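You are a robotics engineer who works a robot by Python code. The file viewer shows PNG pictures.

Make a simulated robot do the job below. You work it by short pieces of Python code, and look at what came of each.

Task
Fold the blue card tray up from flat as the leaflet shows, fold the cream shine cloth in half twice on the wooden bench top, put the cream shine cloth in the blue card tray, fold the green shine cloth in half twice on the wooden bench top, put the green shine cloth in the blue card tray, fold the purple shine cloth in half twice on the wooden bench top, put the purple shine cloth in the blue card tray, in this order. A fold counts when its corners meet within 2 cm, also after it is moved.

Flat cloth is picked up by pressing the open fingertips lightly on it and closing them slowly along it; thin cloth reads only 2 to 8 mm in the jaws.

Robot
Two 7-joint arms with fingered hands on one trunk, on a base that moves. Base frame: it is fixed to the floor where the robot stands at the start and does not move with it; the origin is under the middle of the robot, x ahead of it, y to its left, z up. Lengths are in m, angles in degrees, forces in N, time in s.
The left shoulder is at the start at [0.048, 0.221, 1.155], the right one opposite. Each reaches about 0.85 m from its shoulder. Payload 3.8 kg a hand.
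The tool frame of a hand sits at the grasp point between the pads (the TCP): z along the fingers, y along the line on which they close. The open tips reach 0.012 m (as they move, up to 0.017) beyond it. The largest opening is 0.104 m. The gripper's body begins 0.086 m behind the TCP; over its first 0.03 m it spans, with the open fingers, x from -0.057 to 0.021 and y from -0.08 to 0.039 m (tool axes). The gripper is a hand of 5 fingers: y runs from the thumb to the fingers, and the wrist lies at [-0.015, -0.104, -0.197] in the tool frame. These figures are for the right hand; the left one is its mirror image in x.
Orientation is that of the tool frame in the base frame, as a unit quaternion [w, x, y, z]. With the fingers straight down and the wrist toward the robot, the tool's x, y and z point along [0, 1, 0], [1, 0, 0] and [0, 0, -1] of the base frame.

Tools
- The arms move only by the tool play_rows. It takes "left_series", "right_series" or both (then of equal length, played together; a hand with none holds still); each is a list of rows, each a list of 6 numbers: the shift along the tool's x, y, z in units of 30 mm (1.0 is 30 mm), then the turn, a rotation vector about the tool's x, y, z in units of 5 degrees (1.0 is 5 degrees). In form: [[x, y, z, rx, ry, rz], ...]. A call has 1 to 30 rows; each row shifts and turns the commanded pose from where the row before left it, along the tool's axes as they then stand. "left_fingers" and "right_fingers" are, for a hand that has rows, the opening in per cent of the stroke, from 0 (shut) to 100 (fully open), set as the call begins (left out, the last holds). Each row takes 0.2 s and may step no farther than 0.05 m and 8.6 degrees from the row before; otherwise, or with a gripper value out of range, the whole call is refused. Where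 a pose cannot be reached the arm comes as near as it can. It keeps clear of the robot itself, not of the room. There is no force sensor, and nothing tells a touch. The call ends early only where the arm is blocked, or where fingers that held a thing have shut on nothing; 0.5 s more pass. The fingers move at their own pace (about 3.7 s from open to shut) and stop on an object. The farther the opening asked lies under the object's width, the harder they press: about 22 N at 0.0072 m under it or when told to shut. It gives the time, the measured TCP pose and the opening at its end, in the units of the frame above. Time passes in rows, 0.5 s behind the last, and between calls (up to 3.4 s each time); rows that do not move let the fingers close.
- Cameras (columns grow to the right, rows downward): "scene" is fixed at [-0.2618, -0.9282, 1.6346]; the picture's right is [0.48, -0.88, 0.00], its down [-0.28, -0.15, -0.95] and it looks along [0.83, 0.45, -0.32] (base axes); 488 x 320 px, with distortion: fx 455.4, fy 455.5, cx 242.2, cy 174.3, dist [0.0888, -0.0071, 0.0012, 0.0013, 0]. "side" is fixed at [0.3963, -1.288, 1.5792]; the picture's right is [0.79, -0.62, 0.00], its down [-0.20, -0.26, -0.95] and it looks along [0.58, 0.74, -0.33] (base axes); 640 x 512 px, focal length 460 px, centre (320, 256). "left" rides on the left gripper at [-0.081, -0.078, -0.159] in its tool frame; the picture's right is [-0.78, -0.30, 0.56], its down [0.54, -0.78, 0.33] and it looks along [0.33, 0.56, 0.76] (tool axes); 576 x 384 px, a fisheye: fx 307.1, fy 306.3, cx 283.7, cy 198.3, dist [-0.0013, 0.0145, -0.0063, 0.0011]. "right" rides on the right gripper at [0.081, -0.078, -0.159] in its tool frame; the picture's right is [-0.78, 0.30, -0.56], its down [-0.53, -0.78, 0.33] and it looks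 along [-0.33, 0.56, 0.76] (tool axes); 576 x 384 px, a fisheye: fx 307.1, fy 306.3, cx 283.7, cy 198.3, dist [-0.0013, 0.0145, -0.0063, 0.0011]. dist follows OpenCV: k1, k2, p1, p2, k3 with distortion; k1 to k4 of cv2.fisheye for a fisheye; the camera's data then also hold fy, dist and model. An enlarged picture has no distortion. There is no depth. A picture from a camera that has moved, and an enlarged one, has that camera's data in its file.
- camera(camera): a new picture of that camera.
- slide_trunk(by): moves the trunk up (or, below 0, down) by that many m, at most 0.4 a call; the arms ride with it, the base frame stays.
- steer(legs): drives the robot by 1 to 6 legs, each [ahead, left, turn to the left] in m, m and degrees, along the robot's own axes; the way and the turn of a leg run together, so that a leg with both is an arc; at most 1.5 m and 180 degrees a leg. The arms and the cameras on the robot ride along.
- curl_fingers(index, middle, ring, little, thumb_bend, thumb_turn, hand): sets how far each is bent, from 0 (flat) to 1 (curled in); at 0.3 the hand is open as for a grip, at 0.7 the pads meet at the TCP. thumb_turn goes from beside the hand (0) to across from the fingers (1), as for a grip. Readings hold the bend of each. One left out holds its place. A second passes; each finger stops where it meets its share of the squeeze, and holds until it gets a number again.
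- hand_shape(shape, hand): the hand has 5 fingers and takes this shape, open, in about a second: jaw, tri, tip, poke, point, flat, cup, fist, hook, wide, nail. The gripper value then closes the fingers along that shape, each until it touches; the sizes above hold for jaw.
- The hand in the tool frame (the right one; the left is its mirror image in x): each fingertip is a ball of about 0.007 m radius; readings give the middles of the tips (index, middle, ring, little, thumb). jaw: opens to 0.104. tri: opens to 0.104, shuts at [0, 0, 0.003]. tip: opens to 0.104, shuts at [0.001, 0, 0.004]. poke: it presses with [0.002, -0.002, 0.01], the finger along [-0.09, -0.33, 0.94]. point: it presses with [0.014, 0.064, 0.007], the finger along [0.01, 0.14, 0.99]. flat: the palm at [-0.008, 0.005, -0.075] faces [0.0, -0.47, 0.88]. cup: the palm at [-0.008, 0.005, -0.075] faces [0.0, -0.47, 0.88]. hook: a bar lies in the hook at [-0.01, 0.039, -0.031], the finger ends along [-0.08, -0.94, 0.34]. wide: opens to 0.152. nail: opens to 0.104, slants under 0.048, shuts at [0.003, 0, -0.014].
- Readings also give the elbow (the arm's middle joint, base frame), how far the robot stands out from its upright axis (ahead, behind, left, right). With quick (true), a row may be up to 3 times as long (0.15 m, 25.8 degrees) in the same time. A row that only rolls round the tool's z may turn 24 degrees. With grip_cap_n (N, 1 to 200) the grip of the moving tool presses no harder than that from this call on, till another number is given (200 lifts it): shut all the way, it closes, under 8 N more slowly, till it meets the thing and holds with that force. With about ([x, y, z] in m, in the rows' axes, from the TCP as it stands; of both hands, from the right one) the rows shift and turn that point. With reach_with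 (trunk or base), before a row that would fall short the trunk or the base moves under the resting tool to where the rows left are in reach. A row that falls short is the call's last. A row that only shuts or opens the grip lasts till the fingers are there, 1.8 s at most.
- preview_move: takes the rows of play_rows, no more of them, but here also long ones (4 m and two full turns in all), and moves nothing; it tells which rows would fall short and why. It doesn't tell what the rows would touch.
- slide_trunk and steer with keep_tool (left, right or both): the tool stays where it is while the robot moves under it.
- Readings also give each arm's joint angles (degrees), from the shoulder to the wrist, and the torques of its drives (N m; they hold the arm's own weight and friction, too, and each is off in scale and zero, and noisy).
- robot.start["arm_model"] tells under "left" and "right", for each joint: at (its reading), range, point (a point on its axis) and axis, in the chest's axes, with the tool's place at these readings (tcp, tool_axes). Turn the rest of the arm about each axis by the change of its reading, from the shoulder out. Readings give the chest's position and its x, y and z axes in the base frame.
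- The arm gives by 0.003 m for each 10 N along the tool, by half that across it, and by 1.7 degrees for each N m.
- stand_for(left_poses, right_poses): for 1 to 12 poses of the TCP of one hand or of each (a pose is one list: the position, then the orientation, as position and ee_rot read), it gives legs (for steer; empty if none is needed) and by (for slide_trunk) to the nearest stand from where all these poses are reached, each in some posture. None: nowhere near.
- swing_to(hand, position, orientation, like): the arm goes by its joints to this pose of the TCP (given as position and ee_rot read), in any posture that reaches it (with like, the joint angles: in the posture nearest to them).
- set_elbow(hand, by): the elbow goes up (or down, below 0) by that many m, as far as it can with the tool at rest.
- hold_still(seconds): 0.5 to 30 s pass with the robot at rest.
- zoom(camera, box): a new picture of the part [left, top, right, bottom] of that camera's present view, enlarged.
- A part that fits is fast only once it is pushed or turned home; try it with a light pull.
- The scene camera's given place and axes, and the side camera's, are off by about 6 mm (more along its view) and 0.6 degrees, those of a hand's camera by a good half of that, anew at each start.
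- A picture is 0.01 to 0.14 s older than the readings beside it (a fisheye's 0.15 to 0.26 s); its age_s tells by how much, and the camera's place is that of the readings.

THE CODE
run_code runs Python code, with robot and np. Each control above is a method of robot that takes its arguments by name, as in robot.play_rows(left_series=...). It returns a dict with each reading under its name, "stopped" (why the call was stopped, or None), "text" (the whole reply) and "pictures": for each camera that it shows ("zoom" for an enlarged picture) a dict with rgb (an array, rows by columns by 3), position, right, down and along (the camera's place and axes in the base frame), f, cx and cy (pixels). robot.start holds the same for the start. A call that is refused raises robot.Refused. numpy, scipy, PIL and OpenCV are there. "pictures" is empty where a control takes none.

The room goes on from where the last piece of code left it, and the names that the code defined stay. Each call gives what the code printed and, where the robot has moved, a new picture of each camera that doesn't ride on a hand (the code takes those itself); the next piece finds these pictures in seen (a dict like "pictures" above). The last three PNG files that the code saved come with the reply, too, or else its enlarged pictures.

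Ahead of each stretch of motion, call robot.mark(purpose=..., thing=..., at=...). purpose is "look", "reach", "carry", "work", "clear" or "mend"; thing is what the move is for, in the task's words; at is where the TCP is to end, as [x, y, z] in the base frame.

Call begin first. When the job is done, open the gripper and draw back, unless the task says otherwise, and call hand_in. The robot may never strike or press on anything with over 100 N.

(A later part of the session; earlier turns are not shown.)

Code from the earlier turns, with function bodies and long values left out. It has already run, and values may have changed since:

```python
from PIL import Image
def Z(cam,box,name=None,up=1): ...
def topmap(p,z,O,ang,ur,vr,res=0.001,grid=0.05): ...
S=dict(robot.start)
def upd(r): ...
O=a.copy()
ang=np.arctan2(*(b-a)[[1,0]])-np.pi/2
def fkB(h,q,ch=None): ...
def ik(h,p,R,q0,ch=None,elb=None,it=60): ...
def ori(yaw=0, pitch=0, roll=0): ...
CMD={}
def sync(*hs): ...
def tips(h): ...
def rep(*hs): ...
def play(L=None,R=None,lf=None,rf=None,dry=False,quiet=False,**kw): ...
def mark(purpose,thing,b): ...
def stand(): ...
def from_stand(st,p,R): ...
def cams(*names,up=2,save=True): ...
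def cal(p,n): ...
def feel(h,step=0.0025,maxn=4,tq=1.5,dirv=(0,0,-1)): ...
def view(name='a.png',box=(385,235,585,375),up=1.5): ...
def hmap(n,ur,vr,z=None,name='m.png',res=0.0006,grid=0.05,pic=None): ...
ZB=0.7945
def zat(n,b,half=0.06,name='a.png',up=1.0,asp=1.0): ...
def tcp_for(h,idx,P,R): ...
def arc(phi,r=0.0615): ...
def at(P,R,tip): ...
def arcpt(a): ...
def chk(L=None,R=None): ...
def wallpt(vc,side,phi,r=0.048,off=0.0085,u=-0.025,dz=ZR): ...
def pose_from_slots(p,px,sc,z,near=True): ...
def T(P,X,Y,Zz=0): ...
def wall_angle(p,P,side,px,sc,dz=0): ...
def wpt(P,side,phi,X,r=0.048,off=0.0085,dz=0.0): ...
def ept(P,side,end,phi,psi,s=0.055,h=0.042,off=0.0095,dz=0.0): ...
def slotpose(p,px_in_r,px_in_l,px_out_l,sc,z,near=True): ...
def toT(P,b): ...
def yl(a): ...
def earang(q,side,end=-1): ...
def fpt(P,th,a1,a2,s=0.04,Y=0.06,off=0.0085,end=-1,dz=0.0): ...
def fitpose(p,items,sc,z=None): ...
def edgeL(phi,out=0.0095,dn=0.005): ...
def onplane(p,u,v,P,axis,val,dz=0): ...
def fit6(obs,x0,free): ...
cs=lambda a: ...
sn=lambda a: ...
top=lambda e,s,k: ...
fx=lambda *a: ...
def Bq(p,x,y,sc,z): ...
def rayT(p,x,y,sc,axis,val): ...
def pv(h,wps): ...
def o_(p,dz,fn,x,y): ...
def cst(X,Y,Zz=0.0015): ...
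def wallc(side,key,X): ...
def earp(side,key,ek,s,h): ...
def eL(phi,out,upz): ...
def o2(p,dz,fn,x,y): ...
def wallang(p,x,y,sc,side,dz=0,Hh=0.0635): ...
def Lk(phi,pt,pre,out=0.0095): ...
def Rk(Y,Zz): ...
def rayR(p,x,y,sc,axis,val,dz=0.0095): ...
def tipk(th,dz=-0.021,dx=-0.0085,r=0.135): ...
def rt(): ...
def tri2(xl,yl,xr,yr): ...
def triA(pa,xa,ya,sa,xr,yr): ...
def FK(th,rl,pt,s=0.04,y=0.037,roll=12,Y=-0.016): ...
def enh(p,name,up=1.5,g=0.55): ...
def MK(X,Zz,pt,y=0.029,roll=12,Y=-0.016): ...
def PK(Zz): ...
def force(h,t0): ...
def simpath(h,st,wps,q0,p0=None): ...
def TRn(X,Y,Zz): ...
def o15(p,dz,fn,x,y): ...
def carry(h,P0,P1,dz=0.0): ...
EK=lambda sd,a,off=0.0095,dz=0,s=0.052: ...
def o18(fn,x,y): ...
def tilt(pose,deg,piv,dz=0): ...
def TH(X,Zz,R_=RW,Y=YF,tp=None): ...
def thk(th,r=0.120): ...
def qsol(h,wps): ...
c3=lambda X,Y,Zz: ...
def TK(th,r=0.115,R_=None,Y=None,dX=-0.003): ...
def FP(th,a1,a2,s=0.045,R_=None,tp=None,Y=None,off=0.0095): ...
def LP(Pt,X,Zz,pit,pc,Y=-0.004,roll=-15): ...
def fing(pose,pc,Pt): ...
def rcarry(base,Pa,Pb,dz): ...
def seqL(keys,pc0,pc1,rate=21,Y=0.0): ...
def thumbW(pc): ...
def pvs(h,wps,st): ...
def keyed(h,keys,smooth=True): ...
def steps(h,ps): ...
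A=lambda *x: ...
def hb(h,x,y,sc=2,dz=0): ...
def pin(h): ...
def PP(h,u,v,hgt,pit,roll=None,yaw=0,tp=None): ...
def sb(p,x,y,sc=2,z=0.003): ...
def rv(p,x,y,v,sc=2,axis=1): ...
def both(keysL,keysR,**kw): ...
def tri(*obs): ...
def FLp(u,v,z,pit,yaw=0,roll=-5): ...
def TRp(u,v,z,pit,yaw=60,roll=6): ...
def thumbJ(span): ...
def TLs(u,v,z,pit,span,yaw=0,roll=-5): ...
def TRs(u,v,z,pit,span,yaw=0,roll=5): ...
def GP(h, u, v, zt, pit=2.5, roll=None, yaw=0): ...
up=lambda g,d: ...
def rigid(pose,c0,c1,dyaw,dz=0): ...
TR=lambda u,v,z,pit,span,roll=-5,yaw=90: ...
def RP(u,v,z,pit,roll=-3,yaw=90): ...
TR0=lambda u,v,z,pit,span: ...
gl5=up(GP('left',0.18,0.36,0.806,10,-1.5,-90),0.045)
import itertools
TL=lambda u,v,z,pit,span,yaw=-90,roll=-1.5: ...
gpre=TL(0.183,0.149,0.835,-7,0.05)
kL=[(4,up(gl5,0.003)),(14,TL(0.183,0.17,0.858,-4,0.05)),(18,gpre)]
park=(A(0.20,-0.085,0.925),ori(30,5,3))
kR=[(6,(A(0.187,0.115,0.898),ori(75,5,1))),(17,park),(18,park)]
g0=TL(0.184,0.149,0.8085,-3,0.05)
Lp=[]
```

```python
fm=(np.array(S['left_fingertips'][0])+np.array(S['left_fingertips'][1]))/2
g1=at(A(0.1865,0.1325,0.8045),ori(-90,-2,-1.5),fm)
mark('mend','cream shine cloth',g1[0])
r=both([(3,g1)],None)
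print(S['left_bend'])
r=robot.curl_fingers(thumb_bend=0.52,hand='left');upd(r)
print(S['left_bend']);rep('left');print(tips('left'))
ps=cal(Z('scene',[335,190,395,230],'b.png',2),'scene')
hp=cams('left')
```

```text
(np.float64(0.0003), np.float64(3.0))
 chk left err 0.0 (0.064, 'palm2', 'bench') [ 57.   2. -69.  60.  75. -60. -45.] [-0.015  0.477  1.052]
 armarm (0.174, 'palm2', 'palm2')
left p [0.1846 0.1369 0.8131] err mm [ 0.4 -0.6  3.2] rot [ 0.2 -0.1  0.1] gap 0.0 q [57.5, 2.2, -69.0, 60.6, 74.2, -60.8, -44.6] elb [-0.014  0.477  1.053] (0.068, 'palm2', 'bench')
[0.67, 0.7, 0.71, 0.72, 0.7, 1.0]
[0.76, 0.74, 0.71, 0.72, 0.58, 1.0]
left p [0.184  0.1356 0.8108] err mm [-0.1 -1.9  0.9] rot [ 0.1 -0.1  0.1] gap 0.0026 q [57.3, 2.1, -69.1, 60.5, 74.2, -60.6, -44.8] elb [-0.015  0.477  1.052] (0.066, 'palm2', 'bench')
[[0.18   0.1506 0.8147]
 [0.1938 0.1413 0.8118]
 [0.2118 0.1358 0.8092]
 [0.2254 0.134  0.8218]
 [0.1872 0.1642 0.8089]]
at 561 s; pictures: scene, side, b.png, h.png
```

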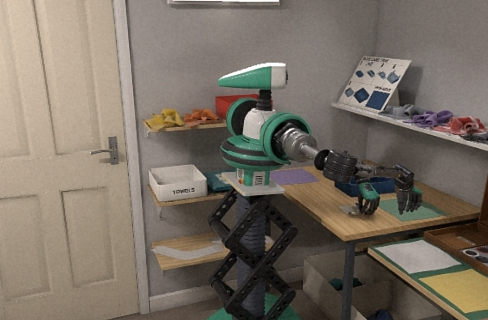

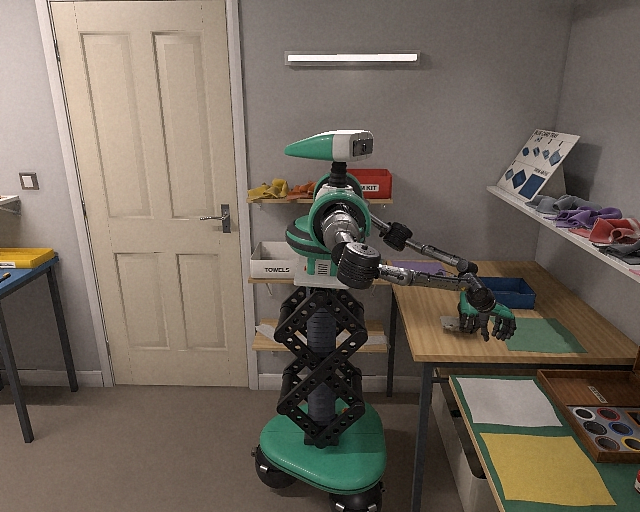

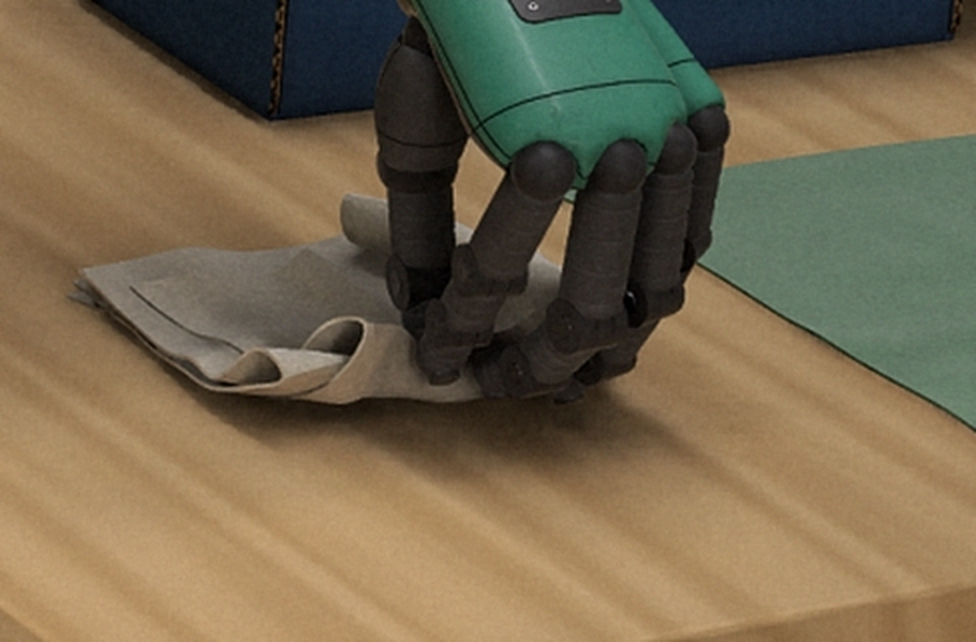

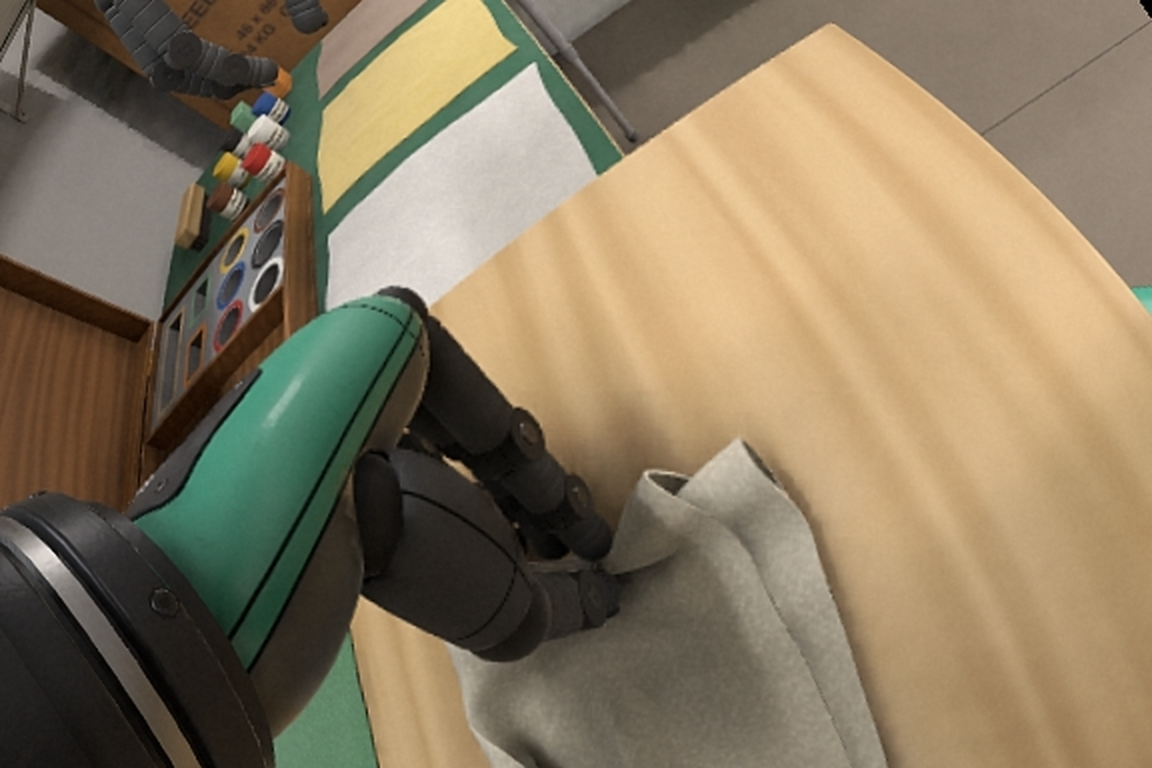

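```python
sync()
c=CMD['left']
kL=[(3,(c[0]+[0,0.002,0.006],c[1])),(7,(c[0]+[0,0.004,0.02],c[1])),(10,(c[0]+[0,0.012,0.05],c[1]))]
mark('mend','cream shine cloth',kL[-1][1][0])
r=both(kL,None,lf=29)
ps=cal(Z('scene',[330,188,390,228],'a.png',2),'scene')
p1=zat('left',A(0.17,0.20,0.80),0.10,'b.png',1.5)
p2=zat('right',A(0.17,0.20,0.80),0.10,'c.png',1.5)
```

```text
(np.float64(0.0132), np.float64(0.0))
 chk left err 0.0001 (0.067, 'palm2', 'bench') [ 60.   6. -68.  69.  75. -65. -39.] [-0.006  0.499  1.064]
 armarm (0.172, 'palm2', 'palm2')
left p [0.1837 0.1487 0.8598] err mm [-0.3  1.1 -1. ] rot [-0.   0.1  0. ] gap 0.0439 q [59.6, 6.5, -67.1, 69.6, 74.4, -65.6, -39.5] elb [-0.007  0.499  1.063] (0.113, 'sh', 'upper')
at 564 s; pictures: scene, side, a.png, b.png, c.png
```

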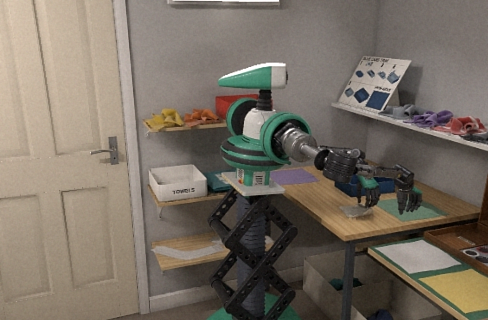

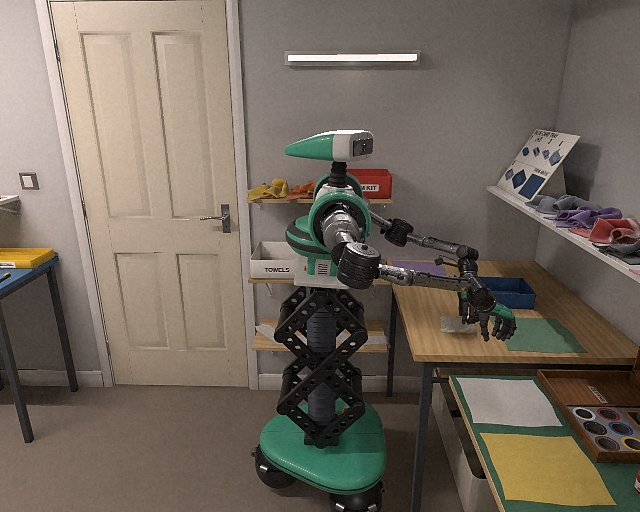

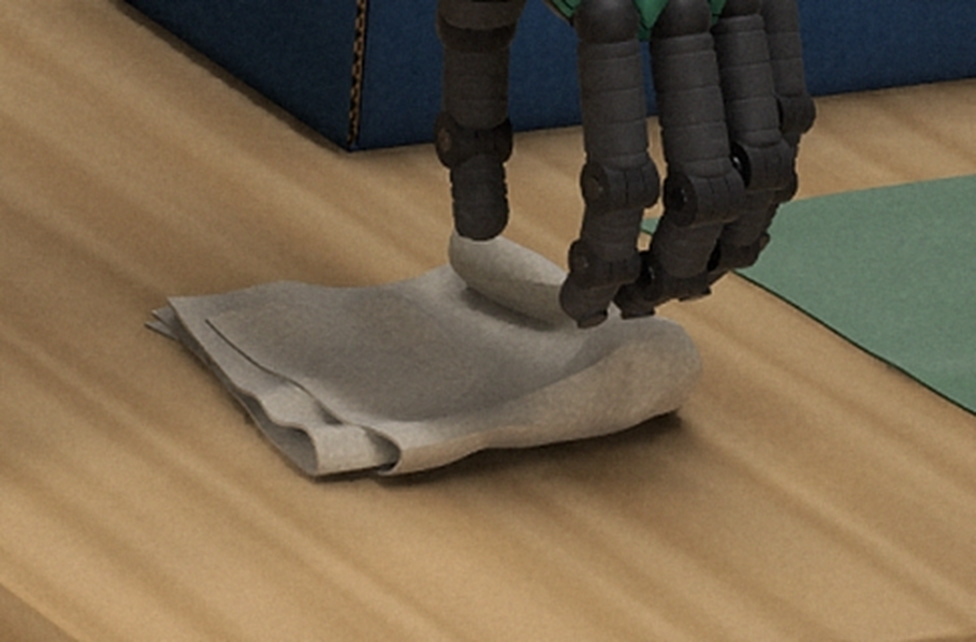

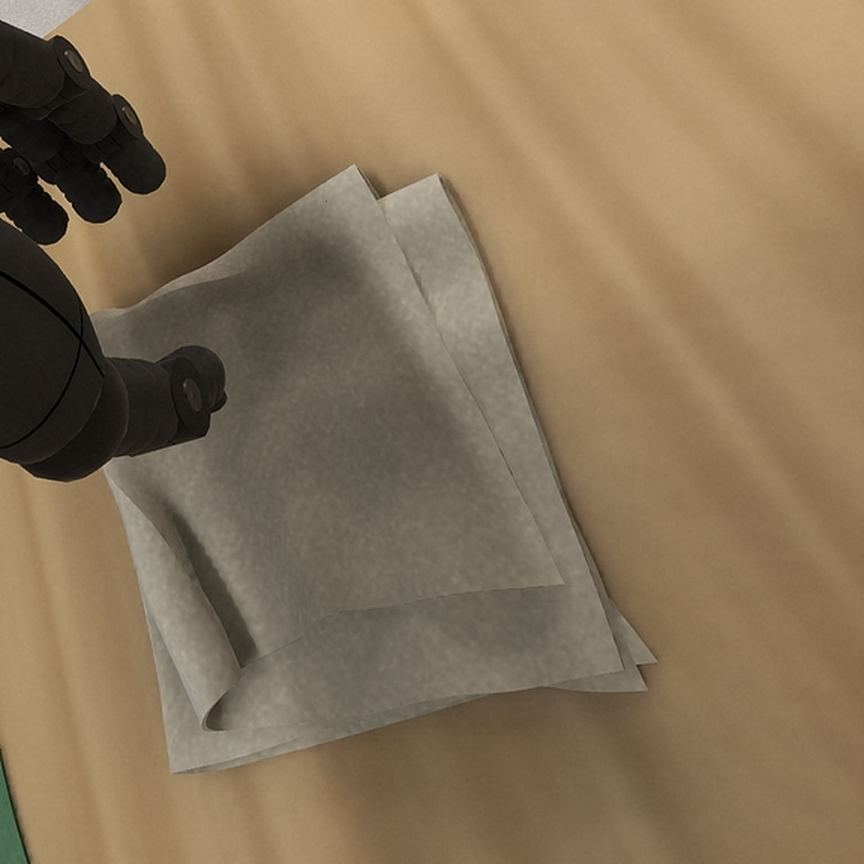

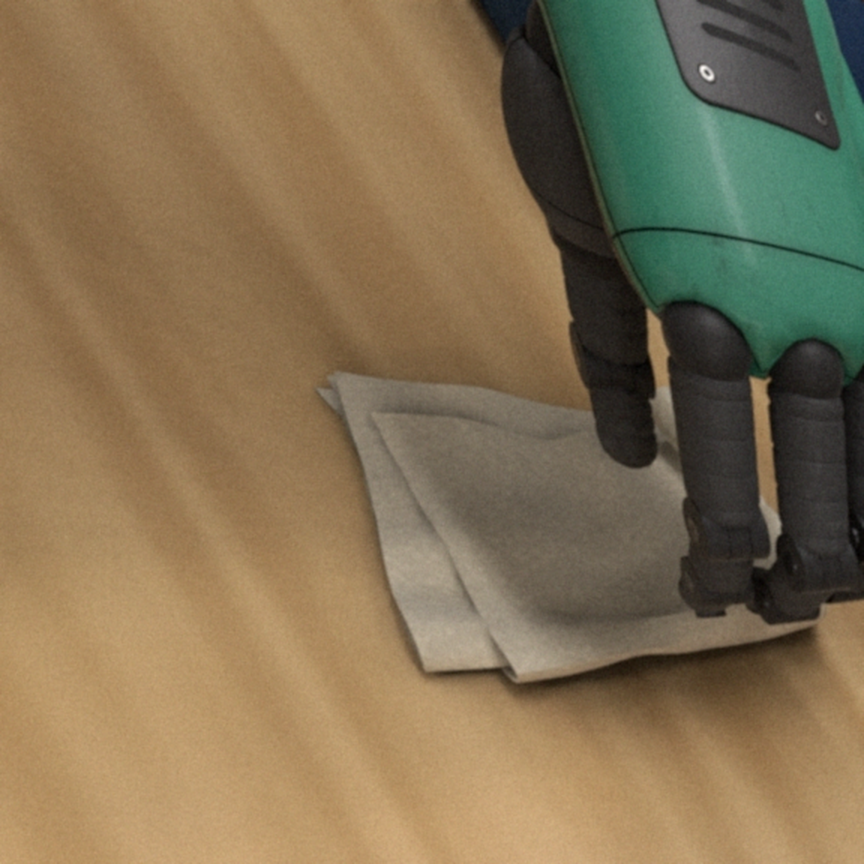

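```python
Image.fromarray(topmap(p1,ZB+0.009,O,ang,(0.10,0.28),(0.11,0.29),0.0002,0.01)).save('m2.png')
def corners(obs,ca,cb,sa=1.5,sb_=2,dza=0.002,dzb=0):
    C={k:tri((ca,l[0]/sa,l[1]/sa,dza),(cb,s[0]/sb_,s[1]/sb_,dzb)) for k,(l,s) in obs.items()}
    for k in C: print(k,C[k])
    print({a+b:(round(float(np.linalg.norm(C[a]-C[b])),4),round(float(np.linalg.norm((C[a]-C[b])[:2])),4)) for a,b in itertools.combinations(C,2)})
    return C
C=corners({'c1':((657,661),(145,324)),'c2':((647,690),(152,311)),'c3':((624,670),(167,298)),'c4':((564,583),(206,320))},p1,ps)
```

```text
c1 [0.1279 0.2619 0.7989]
c2 [0.1325 0.2656 0.8009]
c3 [0.1339 0.2604 0.8069]
c4 [0.1364 0.2431 0.8061]
{'c1c2': (0.0062, 0.0059), 'c1c3': (0.0101, 0.0062), 'c1c4': (0.0219, 0.0206), 'c2c3': (0.0081, 0.0054), 'c2c4': (0.0234, 0.0228), 'c3c4': (0.0175, 0.0175)}
at 564 s; pictures: m2.png
```

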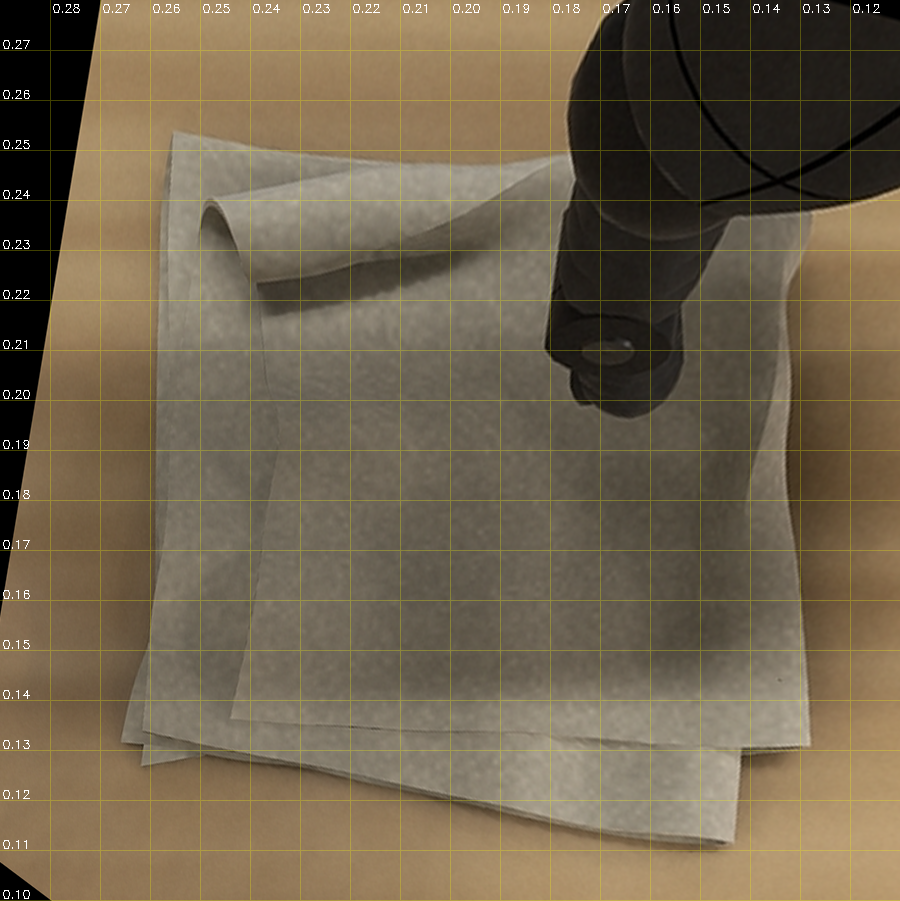

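```python
g1=TL(0.158,0.256,0.8062,2.6,0.044,-78)
mark('mend','cream shine cloth',g1[0])
r=both([(7,up(g1,0.03)),(11,g1)],None,lf=20)
print(tips('left'),S['left_bend'])
pa=zat('left',A(0.165,0.225,0.80),0.06,'a.png',1.5)
b=S['left_bend']
r=robot.curl_fingers(index=b[0]+0.12,middle=b[1]+0.12,hand='left');upd(r)
print(S['left_bend']);rep('left');print(tips('left'))
ps=cal(Z('scene',[330,188,390,228],'b.png',2),'scene')
p1=zat('left',A(0.165,0.225,0.80),0.06,'c.png',1.5)
```

```text
(np.float64(0.0172), np.float64(2.4))
 chk left err 0.0001 (0.045, 'elb', 'upper') [ 47.  26. -65.  88.  70. -55. -32.] [-0.059  0.595  1.028]
 armarm (0.184, 'palm2', 'palm2')
left p [0.163  0.2347 0.8131] err mm [0.2 1.  2.4] rot [-0.   0.2 -0.2] gap 0.029 q [47.9, 25.7, -65.0, 87.7, 71.0, -54.9, -32.4] elb [-0.058  0.595  1.03 ] (0.054, 'elb', 'upper')
[[0.1619 0.2117 0.8104]
 [0.1783 0.2148 0.81  ]
 [0.1943 0.2178 0.8135]
 [0.2097 0.2192 0.825 ]
 [0.1585 0.2569 0.8085]] [0.58, 0.58, 0.58, 0.58, 0.58, 1.0]
[0.69, 0.69, 0.58, 0.58, 0.58, 1.0]
left p [0.163  0.2342 0.8132] err mm [0.2 0.5 2.5] rot [-0.1  0.  -0.3] gap 0.0175 q [47.9, 25.7, -65.0, 87.8, 70.9, -54.8, -32.4] elb [-0.058  0.595  1.03 ] (0.054, 'elb', 'upper')
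[[0.1575 0.2245 0.8101]
 [0.1758 0.2293 0.8089]
 [0.1943 0.2172 0.8137]
 [0.2097 0.2186 0.8252]
 [0.1575 0.2577 0.8099]]
at 567 s; pictures: scene, side, a.png, b.png, c.png
```

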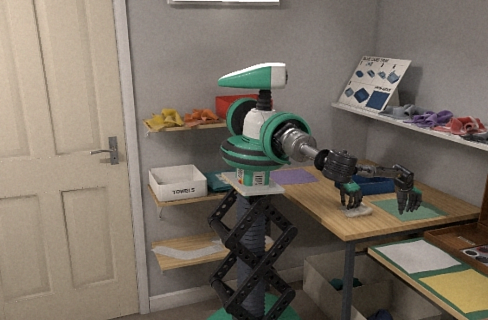

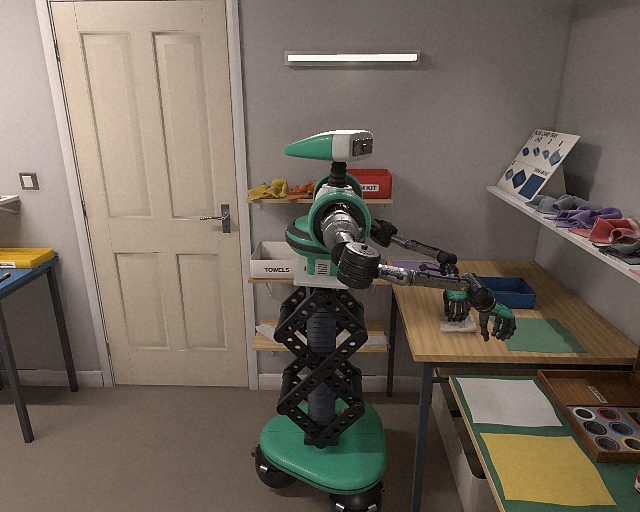

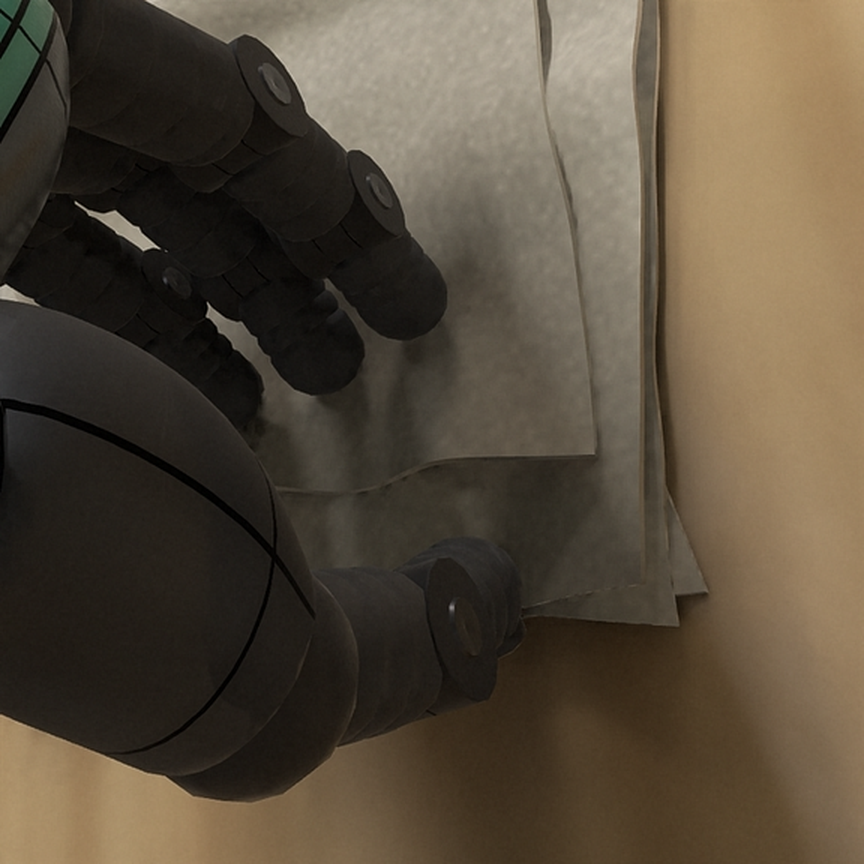

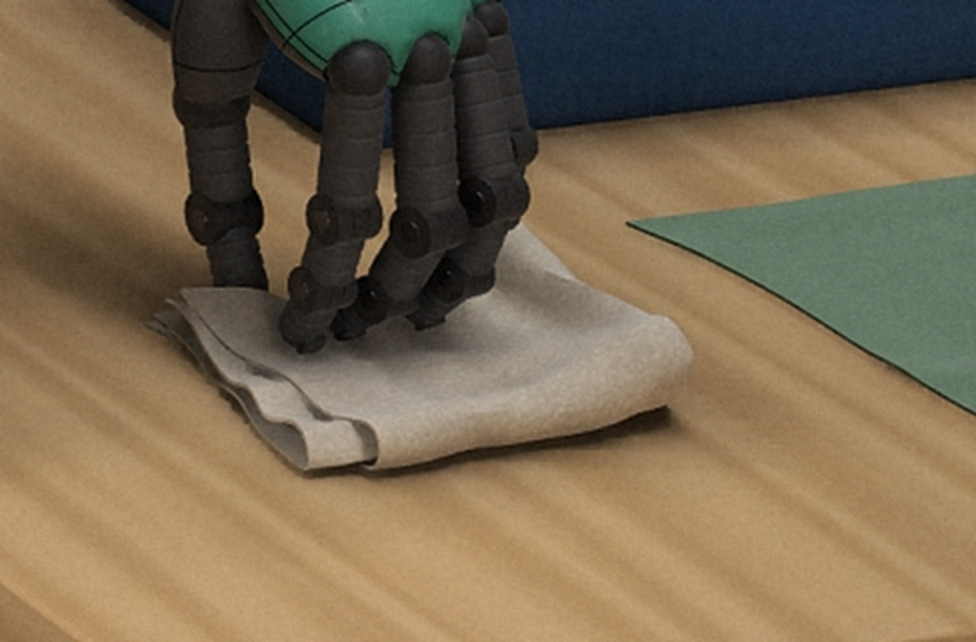

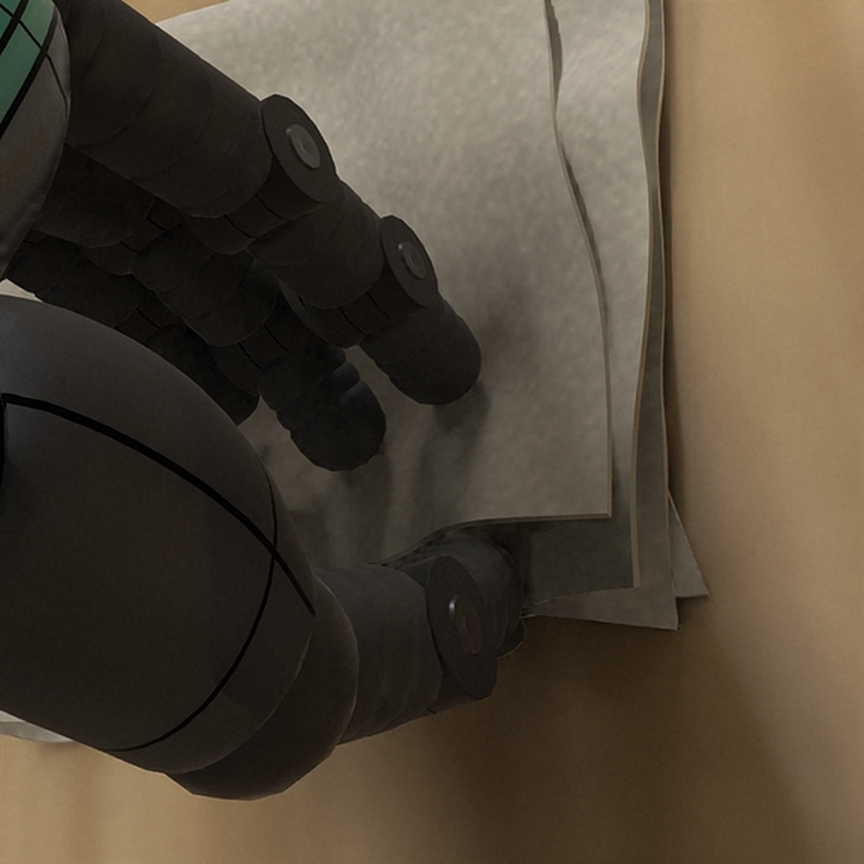

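```python
r=robot.curl_fingers(index=b[0]+0.17,middle=b[1]+0.165,hand='left');upd(r)
print(S['left_bend']);print(tips('left'))
pa=zat('left',A(0.165,0.225,0.80),0.06,'a.png',1.5)
g2=TL(0.18,0.215,0.85,0,0.044,-90)
r=both([(3,(g1[0]+[0,0.002,0.016],g1[1])),(9,g2)],None)
ps=cal(Z('scene',[330,188,390,228],'b.png',2),'scene')
p1=zat('left',A(0.17,0.21,0.80),0.09,'c.png',1.5)
```

```text
[0.75, 0.74, 0.58, 0.58, 0.58, 1.0]
[[0.1578 0.2372 0.8155]
 [0.1733 0.2381 0.815 ]
 [0.1943 0.2179 0.8132]
 [0.2096 0.2192 0.8247]
 [0.158  0.2571 0.8084]]
(np.float64(0.012), np.float64(2.9))
 chk left err 0.0001 (0.048, 'elb', 'upper') [ 57.  15. -66.  77.  77. -65. -42.] [-0.019  0.542  1.054]
 armarm (0.219, 'palm2', 'palm2')
left p [0.1797 0.1928 0.8522] err mm [-0.4  0.8 -1.3] rot [-0.1 -0.1 -0.3] gap 0.0059 q [56.4, 14.9, -65.4, 76.8, 77.2, -65.0, -42.9] elb [-0.02   0.542  1.052] (0.083, 'elb', 'upper')
at 571 s; pictures: scene, side, a.png, b.png, c.png
```

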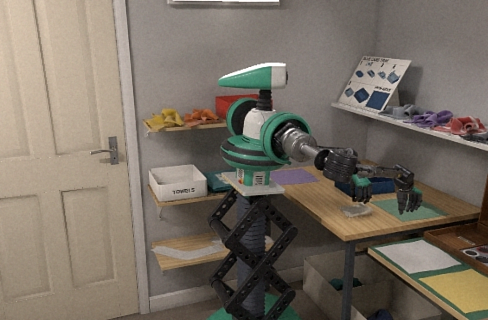

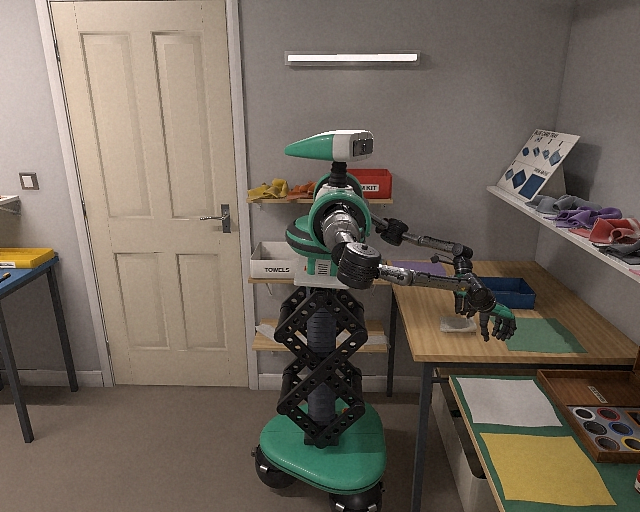

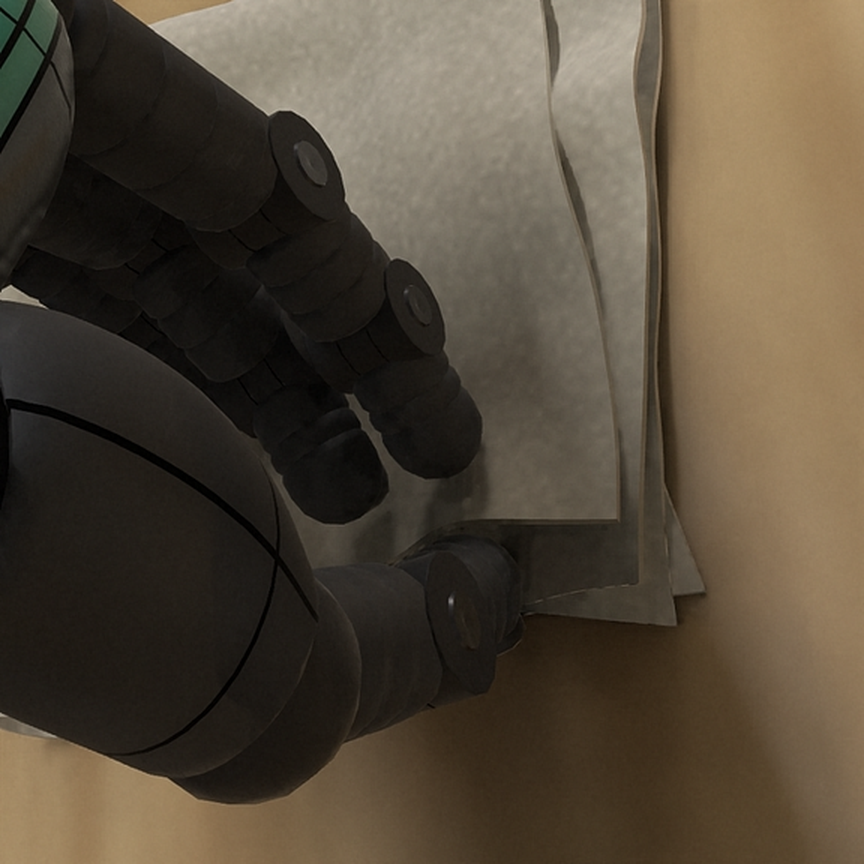

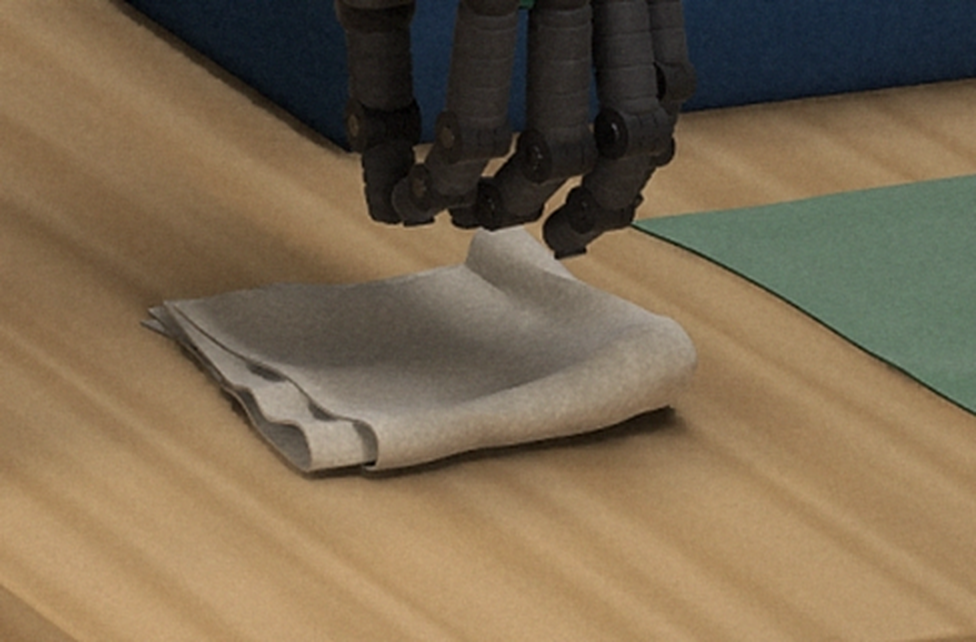

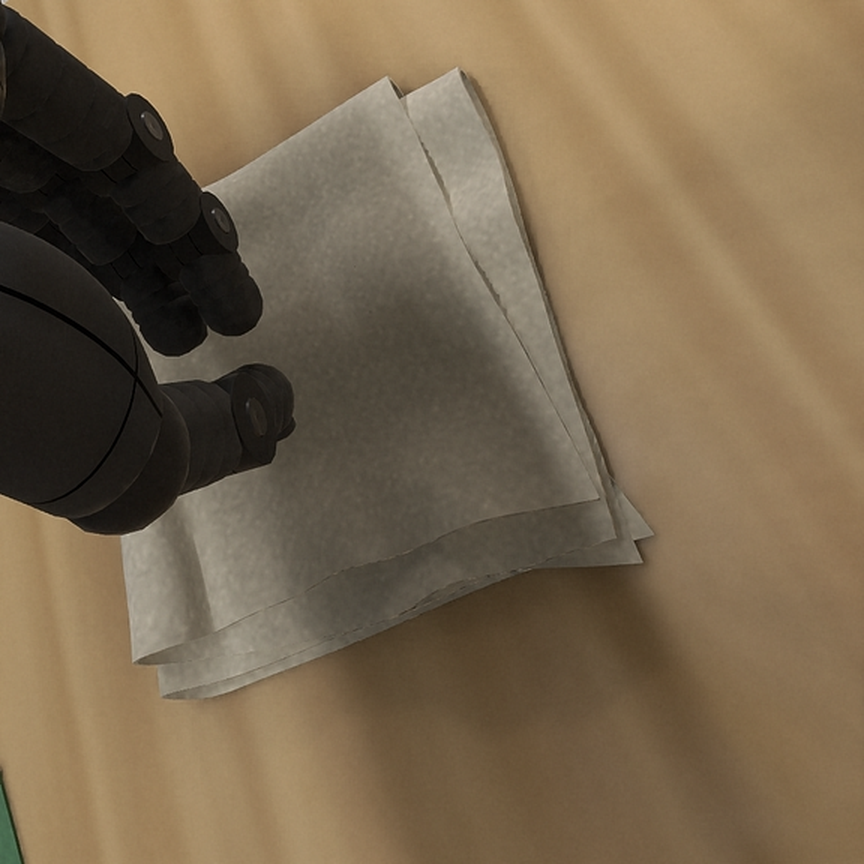

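```python
ps2=cal(Z('scene',[335,202,349,212],'a.png',2),'scene')
pz=zat('left',A(0.135,0.258,0.803),0.022,'b.png',1.5)
print(stand(),S['stands out'])
```

```text
(np.float64(-0.2874854306154621), np.float64(0.26792709804888254), np.float64(1.0765001060477601)) [0.54, 0.39, 0.36, 0.57]
at 571 s; pictures: a.png, b.png
```

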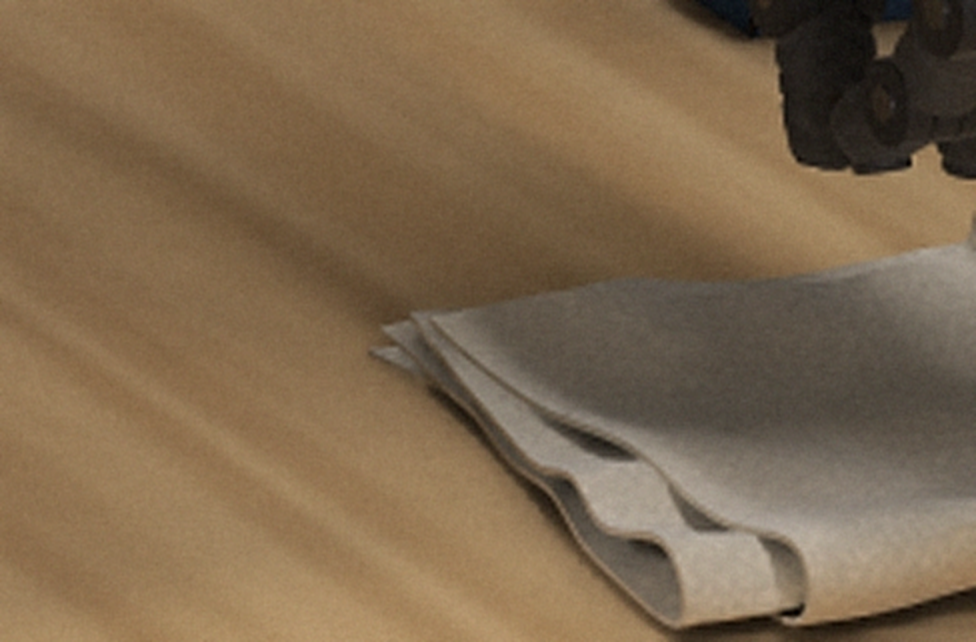

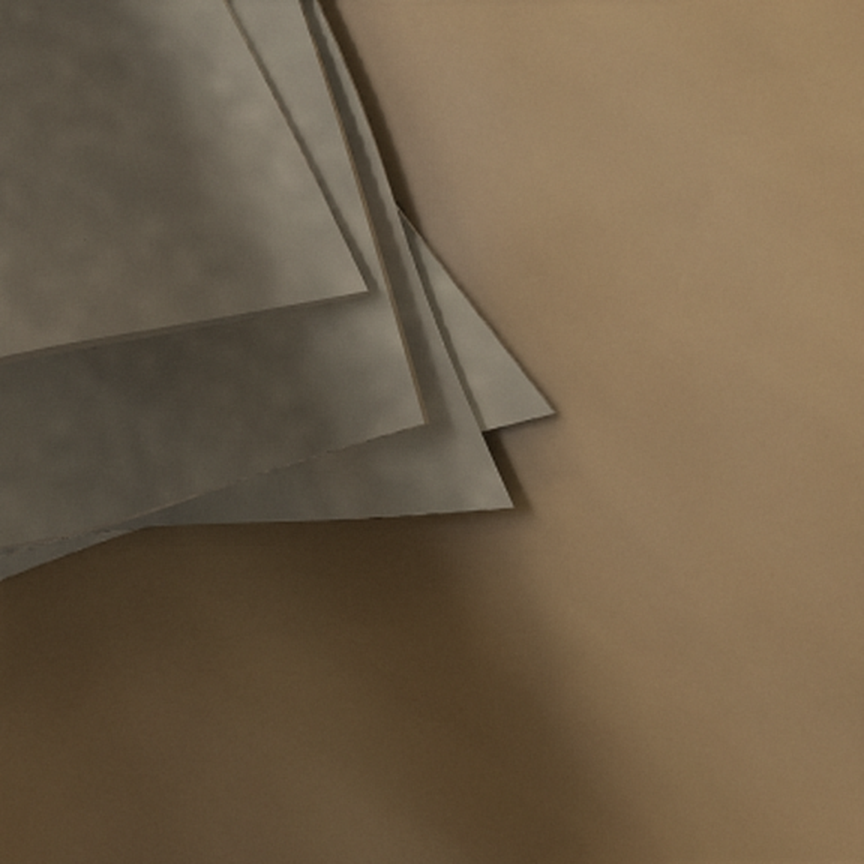

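```python
C=corners({'c1':((555,412),(369,352)),'c2':((513,508),(383,327)),'c3':((426,423),(411,313)),'c4':((369,291),(431,316))},pz,ps2)
def reachable(st,h,P,q0,dz=0):
    p,R=from_stand(st,P[0]-[0,0,dz],P[1]);q,e,er,pp=ik(h,p,R,q0,it=80);return e,q
qL=np.array(S['left_joint angles'],float);qR=np.array(S['right_joint angles'],float)
print(fkB('left',qL)[2][1],fkB('right',qR)[2][1])
for st in [stand(),(-0.287,0.20,0),(-0.287,0.15,0),(-0.287,0.18,-8),(-0.287,0.12,0)]:
  for dz in (0,-0.08):
    out=[]
    for nm,h,P,q0_ in [('Lov.10','left',(A(0.10,-0.012,0.805),ori(-90,-28,0)),qL),('Lov.10r','left',(A(0.10,-0.012,0.805),ori(-90,-25,12)),qL),('Lov.15r','left',(A(0.15,-0.012,0.805),ori(-90,-25,12)),qL),
        ('tray','left',(A(0.41,0.445,0.815),ori(0,10,0)),np.array([52,17,-44,53,21,-42,31.])),
        ('Rov','right',(A(0.15,-0.03,0.80),ori(90,33,-5)),np.array([36,47,-45,54,135,-80,-115.])),
        ('Rend','right',(A(0.15,0.196,0.825),ori(90,-27,0)),np.array([65,28,-78,85,71,-77,-35.]))]:
        e,q=reachable(st,h,P,q0_,dz);out.append((nm,round(e,3),int(q[1]),int(q[3])))
    print(np.round(st,2),dz,out)
```

```text
c1 [0.1274 0.2618 0.7994]
c2 [0.1321 0.2656 0.8016]
c3 [0.1335 0.2602 0.8059]
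c4 [0.1324 0.2529 0.8083]
{'c1c2': (0.0064, 0.006), 'c1c3': (0.0091, 0.0063), 'c1c4': (0.0135, 0.0102), 'c2c3': (0.007, 0.0056), 'c2c4': (0.0144, 0.0127), 'c3c4': (0.0078, 0.0074)}
[-0.2554  0.4903  1.2189] [-0.2501  0.0481  1.2188]
[-0.29  0.27  1.08] 0 [('Lov.10', np.float64(0.213), -22, 22), ('Lov.10r', np.float64(0.142), -22, 37), ('Lov.15r', np.float64(0.206), -22, 22), ('tray', np.float64(0.0), 17, 55), ('Rov', np.float64(0.0), 53, 56), ('Rend', np.float64(0.0), 31, 92)]
[-0.29  0.27  1.08] -0.08 [('Lov.10', np.float64(0.167), -22, 31), ('Lov.10r', np.float64(0.103), -22, 46), ('Lov.15r', np.float64(0.156), -22, 32), ('tray', np.float64(0.0), 21, 67), ('Rov', np.float64(0.0), 63, 72), ('Rend', np.float64(0.0), 33, 98)]
[-0.29  0.2   0.  ] 0 [('Lov.10', np.float64(0.016), -22, 43), ('Lov.10r', np.float64(0.0), -15, 60), ('Lov.15r', np.float64(0.0), -21, 44), ('tray', np.float64(0.0), 26, 57), ('Rov', np.float64(0.0), 51, 68), ('Rend', np.float64(0.0), 18, 84)]
[-0.29  0.2   0.  ] -0.08 [('Lov.10', np.float64(0.0), -19, 54), ('Lov.10r', np.float64(0.0), -14, 69), ('Lov.15r', np.float64(0.0), -17, 56), ('tray', np.float64(0.0), 30, 68), ('Rov', np.float64(0.0), 60, 82), ('Rend', np.float64(0.0), 20, 90)]
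[-0.29  0.15  0.  ] 0 [('Lov.10', np.float64(0.0), -10, 61), ('Lov.10r', np.float64(0.0), -4, 74), ('Lov.15r', np.float64(0.0), -8, 62), ('tray', np.float64(0.0), 30, 54), ('Rov', np.float64(0.0), 49, 74), ('Rend', np.float64(0.0), 9, 76)]
[-0.29  0.15  0.  ] -0.08 [('Lov.10', np.float64(0.0), -8, 70), ('Lov.10r', np.float64(0.0), -3, 82), ('Lov.15r', np.float64(0.0), -6, 71), ('tray', np.float64(0.0), 34, 66), ('Rov', np.float64(0.0), 57, 87), ('Rend', np.float64(0.0), 11, 83)]
[-0.29  0.18 -8.  ] 0 [('Lov.10', np.float64(0.0), -6, 62), ('Lov.10r', np.float64(0.0), -1, 75), ('Lov.15r', np.float64(0.0), -4, 63), ('tray', np.float64(0.0), 40, 68), ('Rov', np.float64(0.0), 39, 61), ('Rend', np.float64(0.0), 4, 72)]
[-0.29  0.18 -8.  ] -0.08 [('Lov.10', np.float64(0.0), -4, 71), ('Lov.10r', np.float64(0.0), 0, 82), ('Lov.15r', np.float64(0.0), -1, 72), ('tray', np.float64(0.0), 44, 78), ('Rov', np.float64(0.0), 47, 76), ('Rend', np.float64(0.0), 5, 79)]
[-0.29  0.12  0.  ] 0 [('Lov.10', np.float64(0.0), -3, 69), ('Lov.10r', np.float64(0.0), 1, 81), ('Lov.15r', np.float64(0.0), -1, 70), ('tray', np.float64(0.0), 31, 52), ('Rov', np.float64(0.0), 47, 77), ('Rend', np.float64(0.0), 4, 71)]
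[-0.29  0.12  0.  ] -0.08 [('Lov.10', np.float64(0.0), -2, 77), ('Lov.10r', np.float64(0.0), 2, 88), ('Lov.15r', np.float64(0.0), 0, 78), ('tray', np.float64(0.0), 36, 64), ('Rov', np.float64(0.0), 56, 90), ('Rend', np.float64(0.0), 5, 78)]
at 571 s; pictures: none, as the robot has not moved
```

```python
pb=cal(Z('side',[240,370,480,512],'a.png',1.5),'side')
pc=cal(Z('scene',[180,230,420,320],'b.png',1.5),'scene')
Image.fromarray(topmap(pb,0.16,O,ang,(-0.7,0.3),(-0.3,0.7),0.0012,0.1)).save('m1.png')
```

```text
at 571 s; pictures: a.png, b.png, m1.png
```

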